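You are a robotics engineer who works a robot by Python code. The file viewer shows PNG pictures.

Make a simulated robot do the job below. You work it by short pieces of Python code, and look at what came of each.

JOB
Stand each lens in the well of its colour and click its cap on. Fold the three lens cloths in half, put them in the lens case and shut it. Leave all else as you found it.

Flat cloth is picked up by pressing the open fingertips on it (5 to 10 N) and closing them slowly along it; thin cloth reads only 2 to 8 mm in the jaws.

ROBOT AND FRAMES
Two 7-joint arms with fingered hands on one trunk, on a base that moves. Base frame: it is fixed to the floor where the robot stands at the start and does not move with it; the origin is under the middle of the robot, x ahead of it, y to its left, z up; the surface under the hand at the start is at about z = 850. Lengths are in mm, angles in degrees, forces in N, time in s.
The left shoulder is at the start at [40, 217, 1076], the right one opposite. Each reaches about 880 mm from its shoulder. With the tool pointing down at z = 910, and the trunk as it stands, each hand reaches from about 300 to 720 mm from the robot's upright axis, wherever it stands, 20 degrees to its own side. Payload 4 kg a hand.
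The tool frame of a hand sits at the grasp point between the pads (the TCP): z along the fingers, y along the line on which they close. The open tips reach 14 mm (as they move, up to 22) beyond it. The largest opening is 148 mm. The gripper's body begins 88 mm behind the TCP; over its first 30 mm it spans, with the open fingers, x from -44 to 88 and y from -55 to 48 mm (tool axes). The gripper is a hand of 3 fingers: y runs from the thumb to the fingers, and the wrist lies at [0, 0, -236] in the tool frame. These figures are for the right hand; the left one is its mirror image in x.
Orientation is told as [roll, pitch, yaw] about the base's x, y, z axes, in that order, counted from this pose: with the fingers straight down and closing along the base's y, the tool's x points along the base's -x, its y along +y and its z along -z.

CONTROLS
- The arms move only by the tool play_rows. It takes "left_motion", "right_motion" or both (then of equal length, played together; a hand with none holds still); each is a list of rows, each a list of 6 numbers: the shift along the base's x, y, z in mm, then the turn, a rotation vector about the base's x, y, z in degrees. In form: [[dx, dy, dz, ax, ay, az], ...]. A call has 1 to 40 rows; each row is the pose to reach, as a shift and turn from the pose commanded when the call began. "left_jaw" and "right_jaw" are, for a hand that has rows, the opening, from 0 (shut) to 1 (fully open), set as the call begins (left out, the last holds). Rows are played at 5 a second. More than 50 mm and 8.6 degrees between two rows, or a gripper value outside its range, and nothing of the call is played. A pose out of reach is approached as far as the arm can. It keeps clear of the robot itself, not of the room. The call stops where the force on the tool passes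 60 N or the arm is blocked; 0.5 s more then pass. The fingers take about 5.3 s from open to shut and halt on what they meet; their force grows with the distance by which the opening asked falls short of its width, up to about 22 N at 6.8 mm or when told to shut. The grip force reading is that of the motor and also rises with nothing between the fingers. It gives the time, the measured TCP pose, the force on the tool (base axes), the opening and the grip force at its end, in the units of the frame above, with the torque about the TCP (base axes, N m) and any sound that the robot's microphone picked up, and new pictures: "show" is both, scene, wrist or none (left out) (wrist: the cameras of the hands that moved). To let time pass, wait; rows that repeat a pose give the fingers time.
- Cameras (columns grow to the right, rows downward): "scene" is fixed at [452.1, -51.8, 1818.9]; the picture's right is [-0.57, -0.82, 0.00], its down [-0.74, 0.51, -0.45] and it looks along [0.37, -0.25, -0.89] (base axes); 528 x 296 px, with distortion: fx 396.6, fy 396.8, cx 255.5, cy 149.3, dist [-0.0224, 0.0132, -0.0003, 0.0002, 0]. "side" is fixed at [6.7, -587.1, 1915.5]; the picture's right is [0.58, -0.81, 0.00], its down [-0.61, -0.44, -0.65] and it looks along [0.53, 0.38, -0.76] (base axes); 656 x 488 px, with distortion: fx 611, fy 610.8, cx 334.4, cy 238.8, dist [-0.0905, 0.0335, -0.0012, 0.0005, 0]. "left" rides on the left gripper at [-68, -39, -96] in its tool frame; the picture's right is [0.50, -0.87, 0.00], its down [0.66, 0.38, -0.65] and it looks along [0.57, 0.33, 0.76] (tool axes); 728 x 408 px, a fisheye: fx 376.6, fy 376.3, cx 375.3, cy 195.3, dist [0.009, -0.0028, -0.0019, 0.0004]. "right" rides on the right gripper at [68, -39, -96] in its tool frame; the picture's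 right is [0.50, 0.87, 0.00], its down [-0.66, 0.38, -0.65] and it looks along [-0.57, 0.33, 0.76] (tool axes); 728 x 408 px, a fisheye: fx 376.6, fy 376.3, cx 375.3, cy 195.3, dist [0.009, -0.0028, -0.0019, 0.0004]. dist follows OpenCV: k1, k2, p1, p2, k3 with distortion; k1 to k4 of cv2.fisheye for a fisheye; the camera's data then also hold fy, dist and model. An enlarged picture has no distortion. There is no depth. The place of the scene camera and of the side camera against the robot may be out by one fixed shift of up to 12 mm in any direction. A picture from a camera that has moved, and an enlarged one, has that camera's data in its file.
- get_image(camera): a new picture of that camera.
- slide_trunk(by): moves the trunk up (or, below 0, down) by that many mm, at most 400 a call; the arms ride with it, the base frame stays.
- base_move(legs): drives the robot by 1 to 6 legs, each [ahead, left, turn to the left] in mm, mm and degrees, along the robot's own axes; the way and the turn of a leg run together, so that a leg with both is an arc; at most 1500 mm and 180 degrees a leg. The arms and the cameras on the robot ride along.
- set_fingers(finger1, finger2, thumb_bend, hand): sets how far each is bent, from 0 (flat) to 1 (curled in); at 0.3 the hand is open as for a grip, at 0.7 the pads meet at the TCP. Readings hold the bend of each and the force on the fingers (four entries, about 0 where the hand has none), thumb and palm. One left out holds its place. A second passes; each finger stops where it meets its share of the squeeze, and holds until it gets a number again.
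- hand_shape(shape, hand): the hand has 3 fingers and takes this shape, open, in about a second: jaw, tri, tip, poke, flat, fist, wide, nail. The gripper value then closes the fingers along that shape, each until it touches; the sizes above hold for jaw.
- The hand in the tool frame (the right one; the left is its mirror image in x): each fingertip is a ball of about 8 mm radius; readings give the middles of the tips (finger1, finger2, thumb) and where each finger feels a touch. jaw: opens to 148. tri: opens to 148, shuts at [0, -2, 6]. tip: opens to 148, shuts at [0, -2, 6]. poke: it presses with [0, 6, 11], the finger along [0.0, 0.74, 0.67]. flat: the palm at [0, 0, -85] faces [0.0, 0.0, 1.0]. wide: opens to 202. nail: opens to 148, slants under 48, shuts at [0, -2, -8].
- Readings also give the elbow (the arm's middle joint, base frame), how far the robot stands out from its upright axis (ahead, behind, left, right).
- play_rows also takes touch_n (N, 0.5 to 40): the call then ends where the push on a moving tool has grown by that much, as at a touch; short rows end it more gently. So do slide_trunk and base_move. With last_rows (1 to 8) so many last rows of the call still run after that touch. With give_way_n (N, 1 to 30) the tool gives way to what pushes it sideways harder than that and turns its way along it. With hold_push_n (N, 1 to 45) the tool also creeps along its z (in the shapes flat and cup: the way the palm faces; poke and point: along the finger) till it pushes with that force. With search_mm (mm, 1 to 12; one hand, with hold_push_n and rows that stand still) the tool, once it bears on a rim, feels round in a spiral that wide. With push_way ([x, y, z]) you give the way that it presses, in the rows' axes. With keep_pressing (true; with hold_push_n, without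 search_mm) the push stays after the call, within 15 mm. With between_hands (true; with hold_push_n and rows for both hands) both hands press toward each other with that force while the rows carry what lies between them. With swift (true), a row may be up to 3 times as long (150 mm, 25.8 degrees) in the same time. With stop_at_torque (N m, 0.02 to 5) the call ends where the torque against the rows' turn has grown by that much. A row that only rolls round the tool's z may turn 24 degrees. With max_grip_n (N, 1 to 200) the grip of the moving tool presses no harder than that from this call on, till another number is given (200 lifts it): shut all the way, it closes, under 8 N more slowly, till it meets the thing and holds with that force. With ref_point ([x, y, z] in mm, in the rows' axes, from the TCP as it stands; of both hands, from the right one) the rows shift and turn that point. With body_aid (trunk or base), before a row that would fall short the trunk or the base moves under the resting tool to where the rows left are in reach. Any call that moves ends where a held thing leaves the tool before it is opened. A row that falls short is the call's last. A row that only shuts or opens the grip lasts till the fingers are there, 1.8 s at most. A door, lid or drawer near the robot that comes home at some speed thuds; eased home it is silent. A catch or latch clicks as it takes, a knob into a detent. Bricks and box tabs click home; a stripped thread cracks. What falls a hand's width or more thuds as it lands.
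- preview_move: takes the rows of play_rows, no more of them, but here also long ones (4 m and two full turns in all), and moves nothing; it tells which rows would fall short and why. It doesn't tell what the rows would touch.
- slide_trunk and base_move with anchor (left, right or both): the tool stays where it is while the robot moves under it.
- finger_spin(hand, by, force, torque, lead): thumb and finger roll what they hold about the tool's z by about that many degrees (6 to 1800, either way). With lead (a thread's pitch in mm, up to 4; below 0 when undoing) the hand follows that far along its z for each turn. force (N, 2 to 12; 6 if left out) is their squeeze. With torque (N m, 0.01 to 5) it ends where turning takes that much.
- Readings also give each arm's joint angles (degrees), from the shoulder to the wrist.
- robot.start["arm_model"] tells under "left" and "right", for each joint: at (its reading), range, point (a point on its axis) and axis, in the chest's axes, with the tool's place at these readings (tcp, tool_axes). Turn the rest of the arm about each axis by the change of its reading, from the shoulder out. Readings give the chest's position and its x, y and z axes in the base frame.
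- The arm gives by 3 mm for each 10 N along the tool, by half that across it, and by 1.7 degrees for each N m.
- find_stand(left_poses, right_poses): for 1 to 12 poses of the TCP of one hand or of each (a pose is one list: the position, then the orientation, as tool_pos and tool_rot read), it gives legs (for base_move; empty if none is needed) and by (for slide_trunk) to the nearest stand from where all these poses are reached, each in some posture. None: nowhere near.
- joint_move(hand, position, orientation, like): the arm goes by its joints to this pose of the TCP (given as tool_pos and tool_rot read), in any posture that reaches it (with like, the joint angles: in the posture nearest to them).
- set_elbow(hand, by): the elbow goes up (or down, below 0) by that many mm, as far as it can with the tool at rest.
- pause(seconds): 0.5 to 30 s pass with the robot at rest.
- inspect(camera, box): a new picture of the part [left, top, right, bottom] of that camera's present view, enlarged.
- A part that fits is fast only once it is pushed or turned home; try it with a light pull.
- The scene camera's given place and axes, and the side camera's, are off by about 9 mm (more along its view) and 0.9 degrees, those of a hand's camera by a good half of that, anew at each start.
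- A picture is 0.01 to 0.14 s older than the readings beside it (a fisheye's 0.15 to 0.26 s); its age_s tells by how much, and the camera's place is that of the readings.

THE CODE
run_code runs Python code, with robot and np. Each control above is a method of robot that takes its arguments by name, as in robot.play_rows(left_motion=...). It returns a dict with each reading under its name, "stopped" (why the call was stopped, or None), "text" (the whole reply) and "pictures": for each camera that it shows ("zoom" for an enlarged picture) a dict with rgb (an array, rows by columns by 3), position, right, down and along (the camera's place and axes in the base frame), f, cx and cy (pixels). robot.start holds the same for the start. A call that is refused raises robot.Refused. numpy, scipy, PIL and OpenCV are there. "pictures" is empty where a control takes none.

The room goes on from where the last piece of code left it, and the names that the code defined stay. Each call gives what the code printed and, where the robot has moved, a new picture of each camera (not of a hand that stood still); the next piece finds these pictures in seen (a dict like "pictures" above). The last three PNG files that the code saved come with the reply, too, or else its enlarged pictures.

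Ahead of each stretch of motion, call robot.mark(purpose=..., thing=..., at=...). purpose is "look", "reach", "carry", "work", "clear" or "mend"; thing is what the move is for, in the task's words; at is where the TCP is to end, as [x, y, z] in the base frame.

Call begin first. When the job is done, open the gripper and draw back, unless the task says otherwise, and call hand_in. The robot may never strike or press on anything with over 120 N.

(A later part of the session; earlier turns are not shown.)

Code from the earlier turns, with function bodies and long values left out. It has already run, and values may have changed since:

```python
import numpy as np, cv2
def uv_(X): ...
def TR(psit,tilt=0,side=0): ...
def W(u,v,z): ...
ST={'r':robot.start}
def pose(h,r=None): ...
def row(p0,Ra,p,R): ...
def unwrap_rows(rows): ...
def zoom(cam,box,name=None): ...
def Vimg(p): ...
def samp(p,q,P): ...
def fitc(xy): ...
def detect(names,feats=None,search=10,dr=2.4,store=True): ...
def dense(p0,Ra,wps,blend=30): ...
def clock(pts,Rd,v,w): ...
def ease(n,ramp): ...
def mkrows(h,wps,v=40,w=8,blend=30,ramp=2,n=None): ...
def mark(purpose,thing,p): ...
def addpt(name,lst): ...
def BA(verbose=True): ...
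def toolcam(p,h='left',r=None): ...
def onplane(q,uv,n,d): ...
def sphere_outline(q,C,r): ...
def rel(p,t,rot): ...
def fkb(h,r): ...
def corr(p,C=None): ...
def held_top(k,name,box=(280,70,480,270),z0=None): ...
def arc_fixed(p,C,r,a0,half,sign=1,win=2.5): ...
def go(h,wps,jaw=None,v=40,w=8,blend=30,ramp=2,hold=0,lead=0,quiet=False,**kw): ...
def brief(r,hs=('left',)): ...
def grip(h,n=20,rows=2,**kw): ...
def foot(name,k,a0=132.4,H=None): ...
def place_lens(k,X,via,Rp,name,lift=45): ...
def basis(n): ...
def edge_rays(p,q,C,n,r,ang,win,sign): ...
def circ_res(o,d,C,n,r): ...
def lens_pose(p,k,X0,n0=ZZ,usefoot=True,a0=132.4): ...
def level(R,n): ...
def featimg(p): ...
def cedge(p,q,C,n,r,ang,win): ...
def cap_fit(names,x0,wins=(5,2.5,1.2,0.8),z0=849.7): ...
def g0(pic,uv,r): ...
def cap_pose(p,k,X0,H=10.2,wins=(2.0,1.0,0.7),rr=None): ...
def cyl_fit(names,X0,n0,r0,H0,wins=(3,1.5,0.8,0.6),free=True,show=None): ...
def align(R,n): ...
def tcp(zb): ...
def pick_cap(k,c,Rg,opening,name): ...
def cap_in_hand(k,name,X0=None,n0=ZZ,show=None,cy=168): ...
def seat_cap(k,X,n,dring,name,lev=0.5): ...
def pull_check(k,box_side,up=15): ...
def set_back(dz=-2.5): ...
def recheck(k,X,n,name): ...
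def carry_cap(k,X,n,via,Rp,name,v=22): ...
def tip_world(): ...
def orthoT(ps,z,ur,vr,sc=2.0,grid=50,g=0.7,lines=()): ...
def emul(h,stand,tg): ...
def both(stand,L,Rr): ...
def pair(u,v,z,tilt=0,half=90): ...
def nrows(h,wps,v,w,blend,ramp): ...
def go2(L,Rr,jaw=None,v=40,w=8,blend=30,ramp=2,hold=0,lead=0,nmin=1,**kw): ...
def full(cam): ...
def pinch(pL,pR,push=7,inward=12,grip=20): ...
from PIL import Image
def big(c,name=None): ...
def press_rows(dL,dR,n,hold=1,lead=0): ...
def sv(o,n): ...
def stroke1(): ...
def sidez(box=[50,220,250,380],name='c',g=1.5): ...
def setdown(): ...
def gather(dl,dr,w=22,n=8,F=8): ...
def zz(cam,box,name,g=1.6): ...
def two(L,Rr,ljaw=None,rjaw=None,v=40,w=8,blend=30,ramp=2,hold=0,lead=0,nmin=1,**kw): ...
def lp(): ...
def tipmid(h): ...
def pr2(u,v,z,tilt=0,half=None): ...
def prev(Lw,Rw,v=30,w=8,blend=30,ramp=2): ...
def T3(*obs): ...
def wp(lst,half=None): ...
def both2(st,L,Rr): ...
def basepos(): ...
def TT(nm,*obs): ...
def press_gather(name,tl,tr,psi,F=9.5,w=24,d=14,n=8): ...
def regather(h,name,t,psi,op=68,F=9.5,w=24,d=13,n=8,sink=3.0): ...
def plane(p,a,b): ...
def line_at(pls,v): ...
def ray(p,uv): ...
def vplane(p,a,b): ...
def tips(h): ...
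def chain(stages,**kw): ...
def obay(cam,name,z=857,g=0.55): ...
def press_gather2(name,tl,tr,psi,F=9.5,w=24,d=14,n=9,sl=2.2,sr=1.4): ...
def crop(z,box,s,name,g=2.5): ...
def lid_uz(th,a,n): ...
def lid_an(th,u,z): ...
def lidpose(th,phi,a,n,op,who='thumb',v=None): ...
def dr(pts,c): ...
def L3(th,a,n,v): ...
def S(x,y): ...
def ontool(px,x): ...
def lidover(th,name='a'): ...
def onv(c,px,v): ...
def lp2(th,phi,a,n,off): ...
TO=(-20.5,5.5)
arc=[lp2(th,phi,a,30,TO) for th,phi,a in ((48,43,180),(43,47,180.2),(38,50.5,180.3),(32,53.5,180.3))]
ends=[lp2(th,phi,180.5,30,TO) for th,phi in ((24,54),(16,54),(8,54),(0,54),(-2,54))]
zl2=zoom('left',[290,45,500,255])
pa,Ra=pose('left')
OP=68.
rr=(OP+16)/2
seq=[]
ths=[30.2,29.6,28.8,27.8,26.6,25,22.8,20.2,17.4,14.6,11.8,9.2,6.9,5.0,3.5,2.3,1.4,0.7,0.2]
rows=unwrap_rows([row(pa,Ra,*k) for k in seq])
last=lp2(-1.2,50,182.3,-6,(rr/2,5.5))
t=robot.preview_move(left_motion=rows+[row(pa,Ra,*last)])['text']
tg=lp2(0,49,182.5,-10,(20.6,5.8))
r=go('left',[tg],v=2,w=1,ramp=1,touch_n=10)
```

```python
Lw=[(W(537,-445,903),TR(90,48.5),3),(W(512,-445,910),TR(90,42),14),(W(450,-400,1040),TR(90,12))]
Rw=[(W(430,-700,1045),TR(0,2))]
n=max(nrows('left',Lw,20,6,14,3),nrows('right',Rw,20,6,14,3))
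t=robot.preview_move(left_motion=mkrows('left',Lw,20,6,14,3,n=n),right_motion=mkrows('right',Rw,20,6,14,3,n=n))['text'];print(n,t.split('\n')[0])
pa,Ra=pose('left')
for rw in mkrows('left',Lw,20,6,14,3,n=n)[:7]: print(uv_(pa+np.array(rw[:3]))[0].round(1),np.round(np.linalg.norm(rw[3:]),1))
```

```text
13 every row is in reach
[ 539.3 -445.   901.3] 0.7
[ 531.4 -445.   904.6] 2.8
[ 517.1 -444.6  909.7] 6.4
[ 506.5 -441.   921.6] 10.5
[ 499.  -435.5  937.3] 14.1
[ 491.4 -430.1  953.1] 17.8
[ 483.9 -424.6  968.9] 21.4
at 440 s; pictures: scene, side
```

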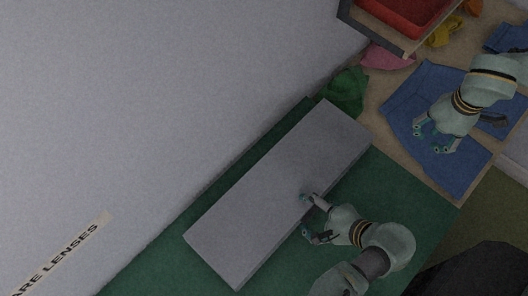

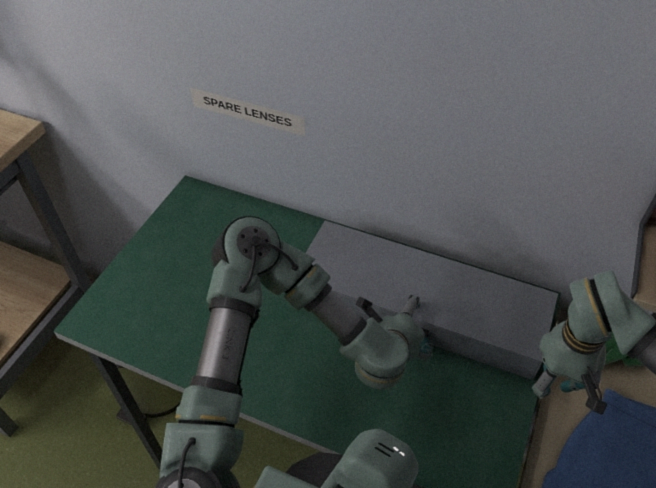

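```python
mark('clear','lid of the lens case',Lw[-1][0])
r=two(Lw,Rw,ljaw=100,rjaw=100,v=20,w=6,blend=14,ramp=3)
big('scene','a');big('side','b');d8=zz('side',[280,200,580,400],'c',1.9)
```

```text
left t 444.5 uvz [ 449.6 -399.5 1035.8] rot [-11.2, 0.1, 102.1] F [-0.2, -0.6, 0.5] T [0.1, -0.04, 0.05] w 99.6 grip 0.0
  tips [[-49.6, 29.0, 5.5], [49.9, 29.1, 6.1], [0.1, -58.7, 6.4]] ff [0.1, 0.0, 0.0, 0.0, 0.0, 0.0] q [128.9, 30.8, -105.0, 110.8, -98.0, 98.2, 45.3] 
right t 444.5 uvz [ 429.9 -699.9 1045.1] rot [0.1, -1.9, 12.4] F [1.1, 0.2, -0.1] T [-0.01, 0.16, 0.01] w 99.5 grip 0.0
  tips [[50.1, 29.2, 6.0], [-49.8, 29.6, 6.1], [0.3, -57.6, 6.2]] ff [0.0, 0.0, 0.0, 0.0, 0.0, 0.0] q [119.3, 40.0, -91.4, 107.4, -107.4, 122.5, 116.5]
at 445 s; pictures: scene, right, left, side, a.png, b.png, c.png
```

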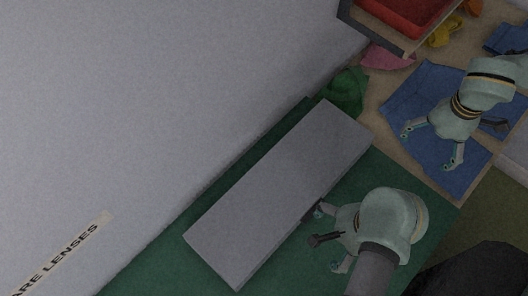

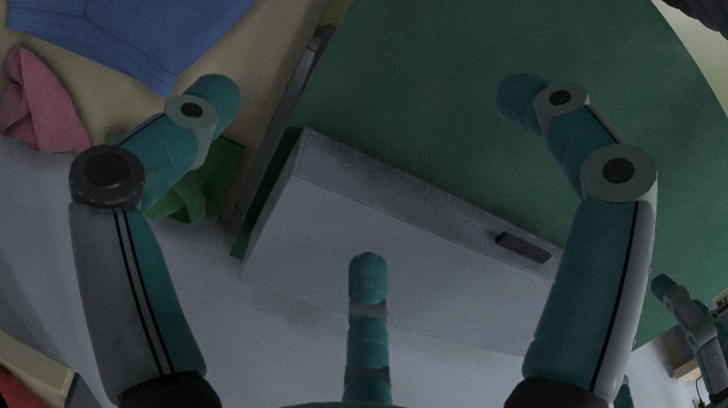

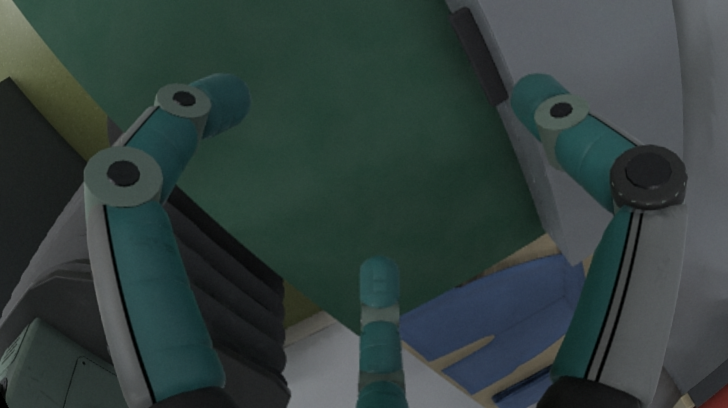

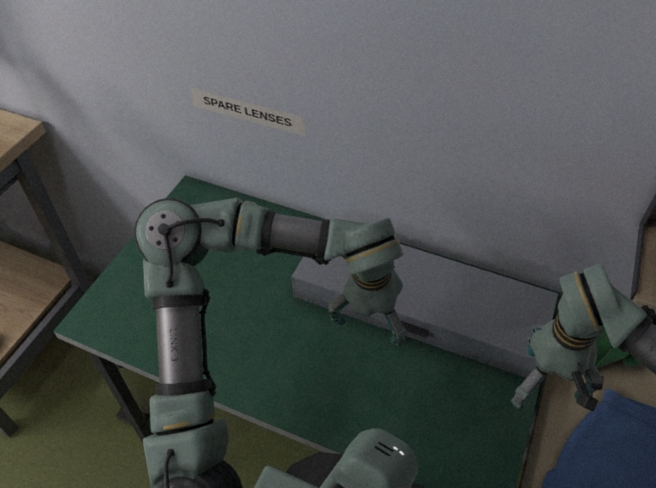

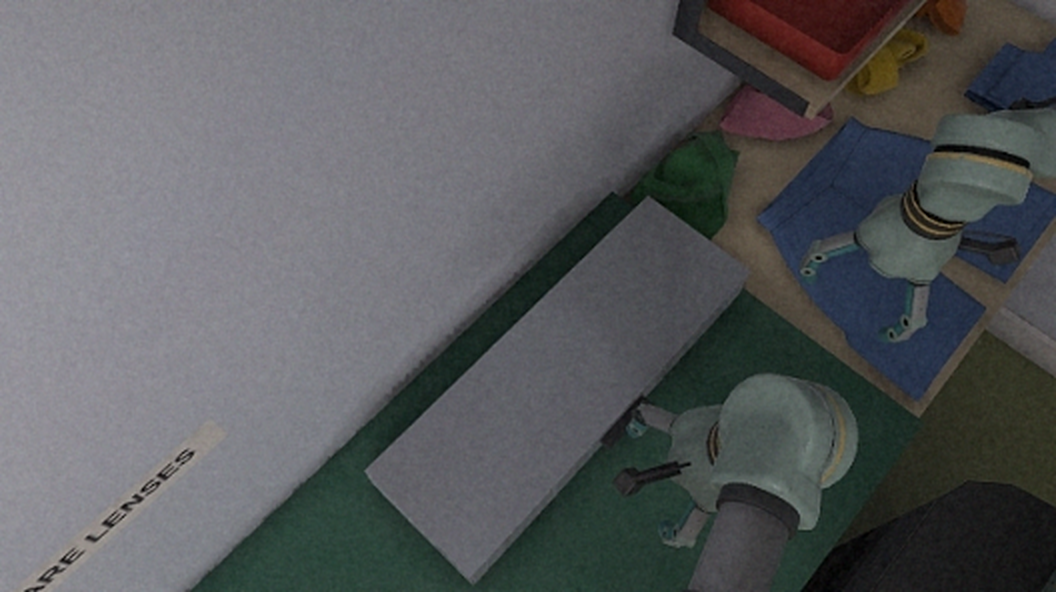

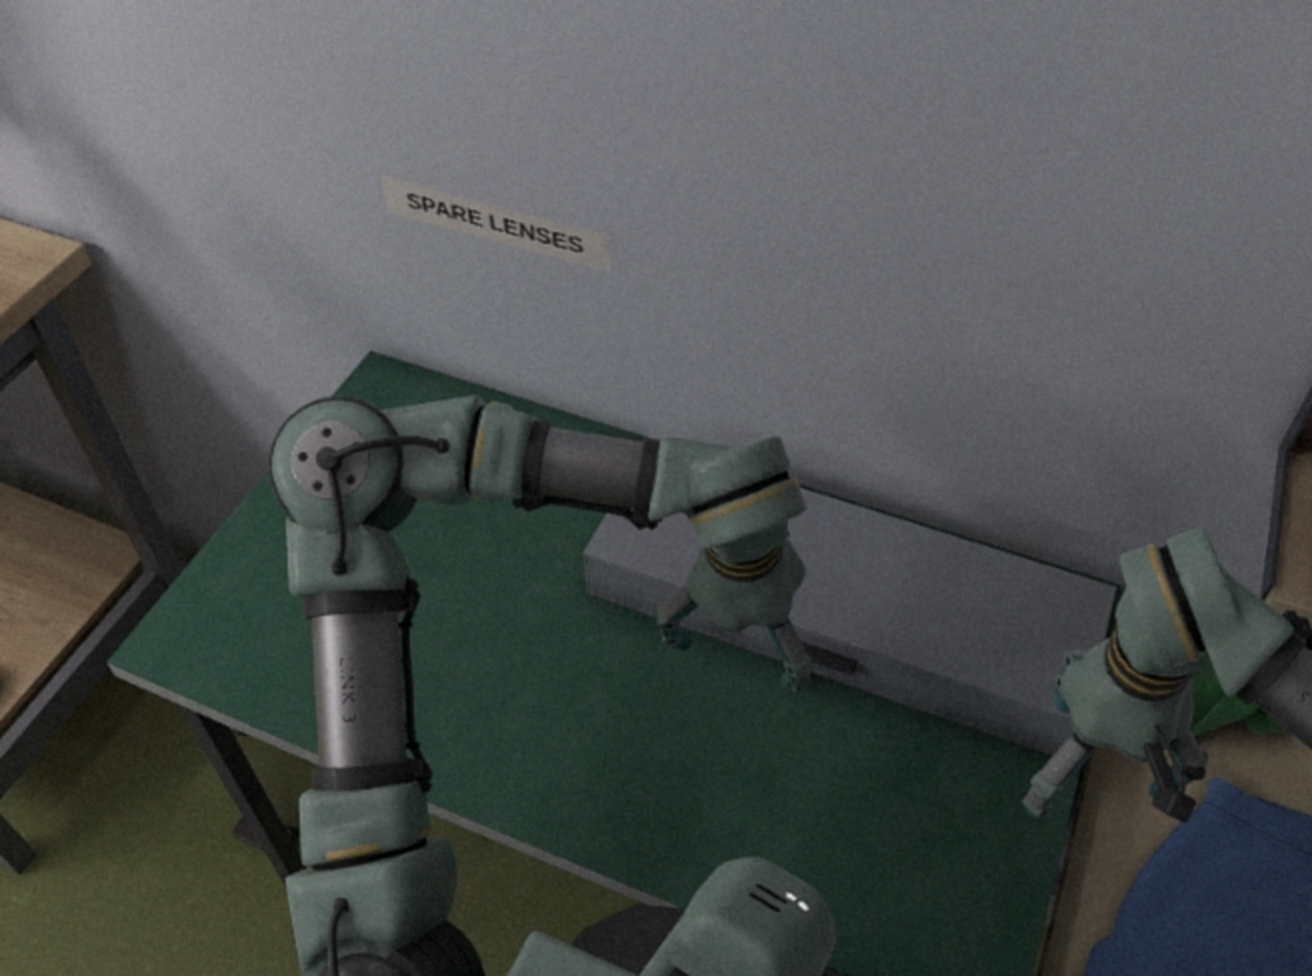

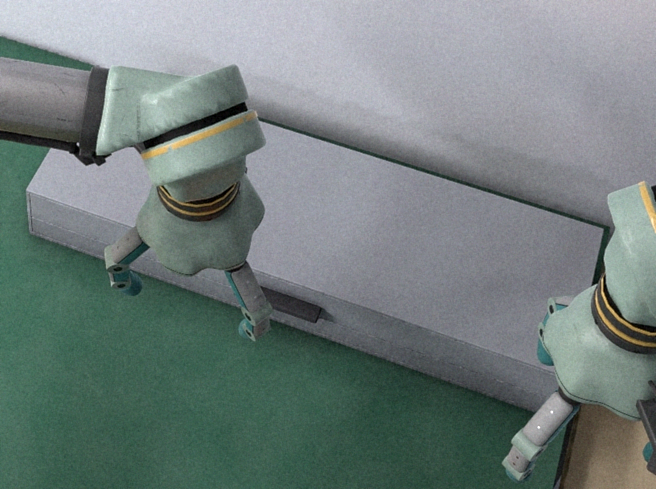

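```python
a=zz('right',[250,110,570,290],'a',2.2)
b=zz('side',[283,262,343,312],'b',2.2)
sp=robot.start['pictures'];print(list(sp))
now={c:full(c)['rgb'] for c in ('scene','side')}
Wd=656*2;Hh=488+296
im=np.zeros((Hh,Wd,3),np.uint8)
if 'scene' in sp: im[:296,:528]=sp['scene']['rgb']
im[:296,656:656+528]=now['scene']
if 'side' in sp: im[296:,:656]=sp['side']['rgb']
im[296:,656:]=now['side']
Image.fromarray(np.clip(im*1.4,0,255).astype(np.uint8)).save('/tmp/c.png')
```

```text
['scene', 'right', 'left', 'side']
at 445 s; pictures: a.png, b.png, c.png
```

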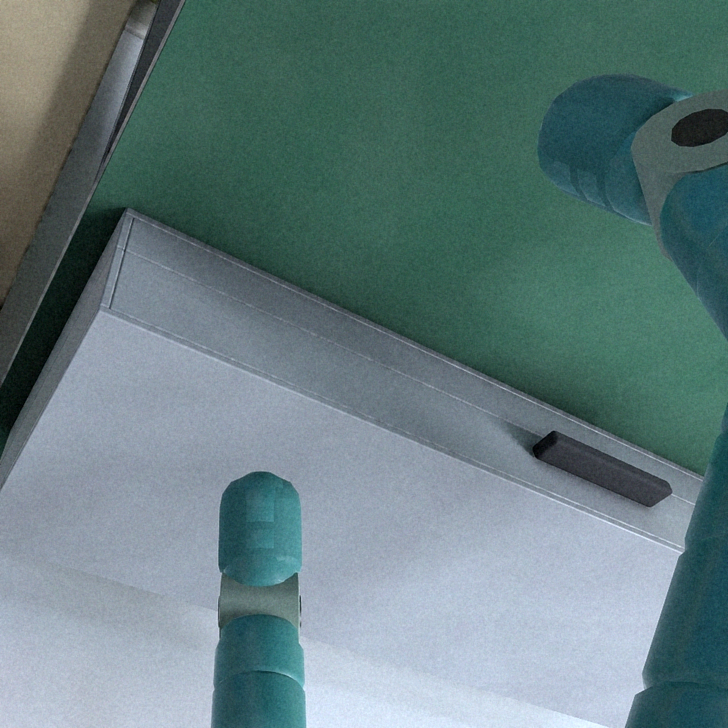

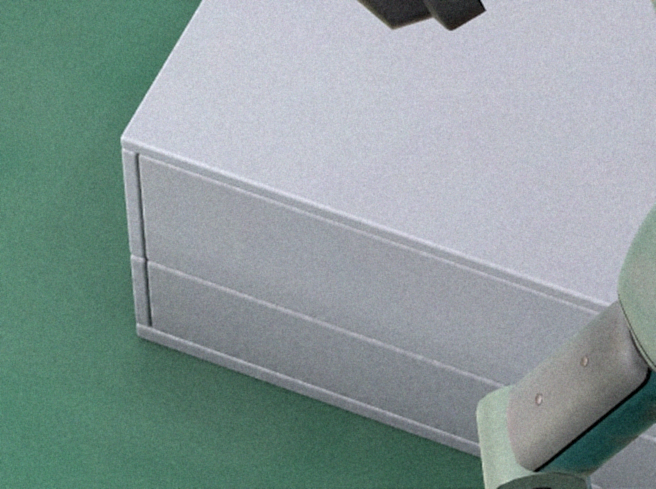

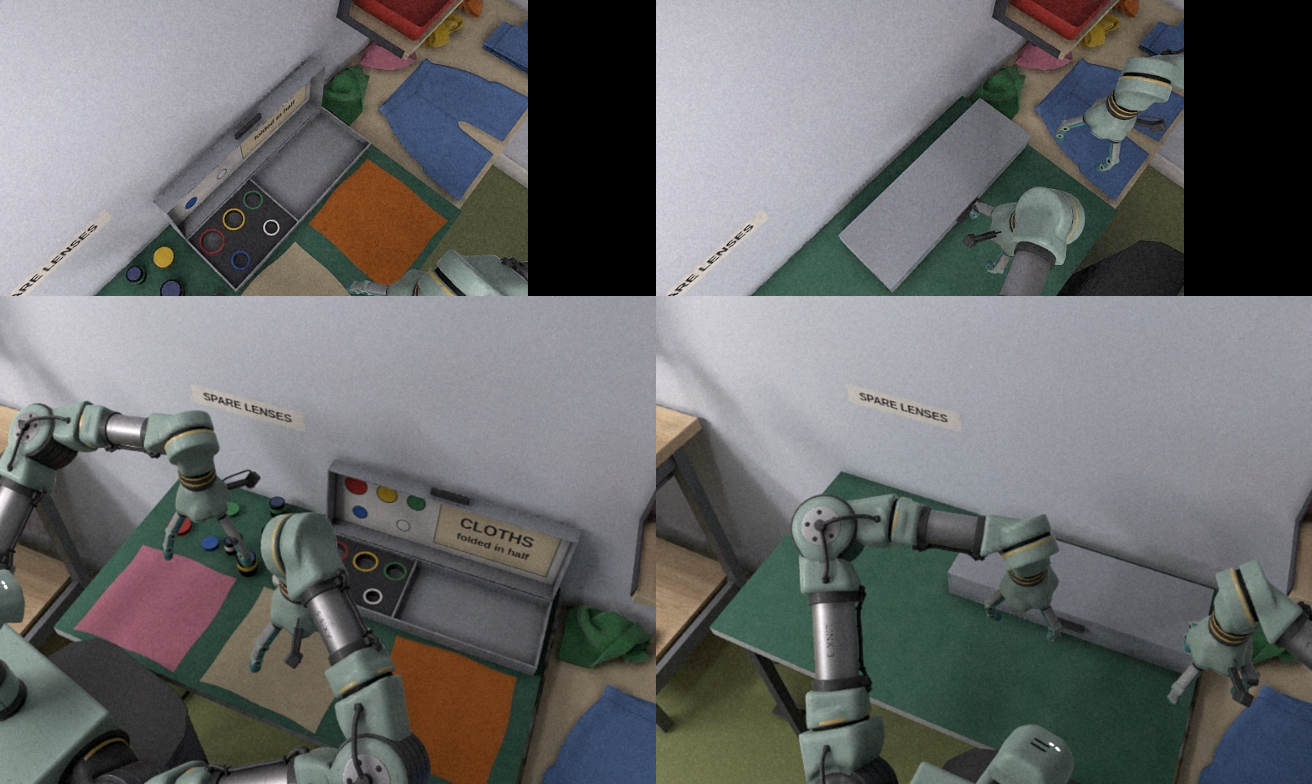

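Request:
hand_in()

```text
Handed in.
```

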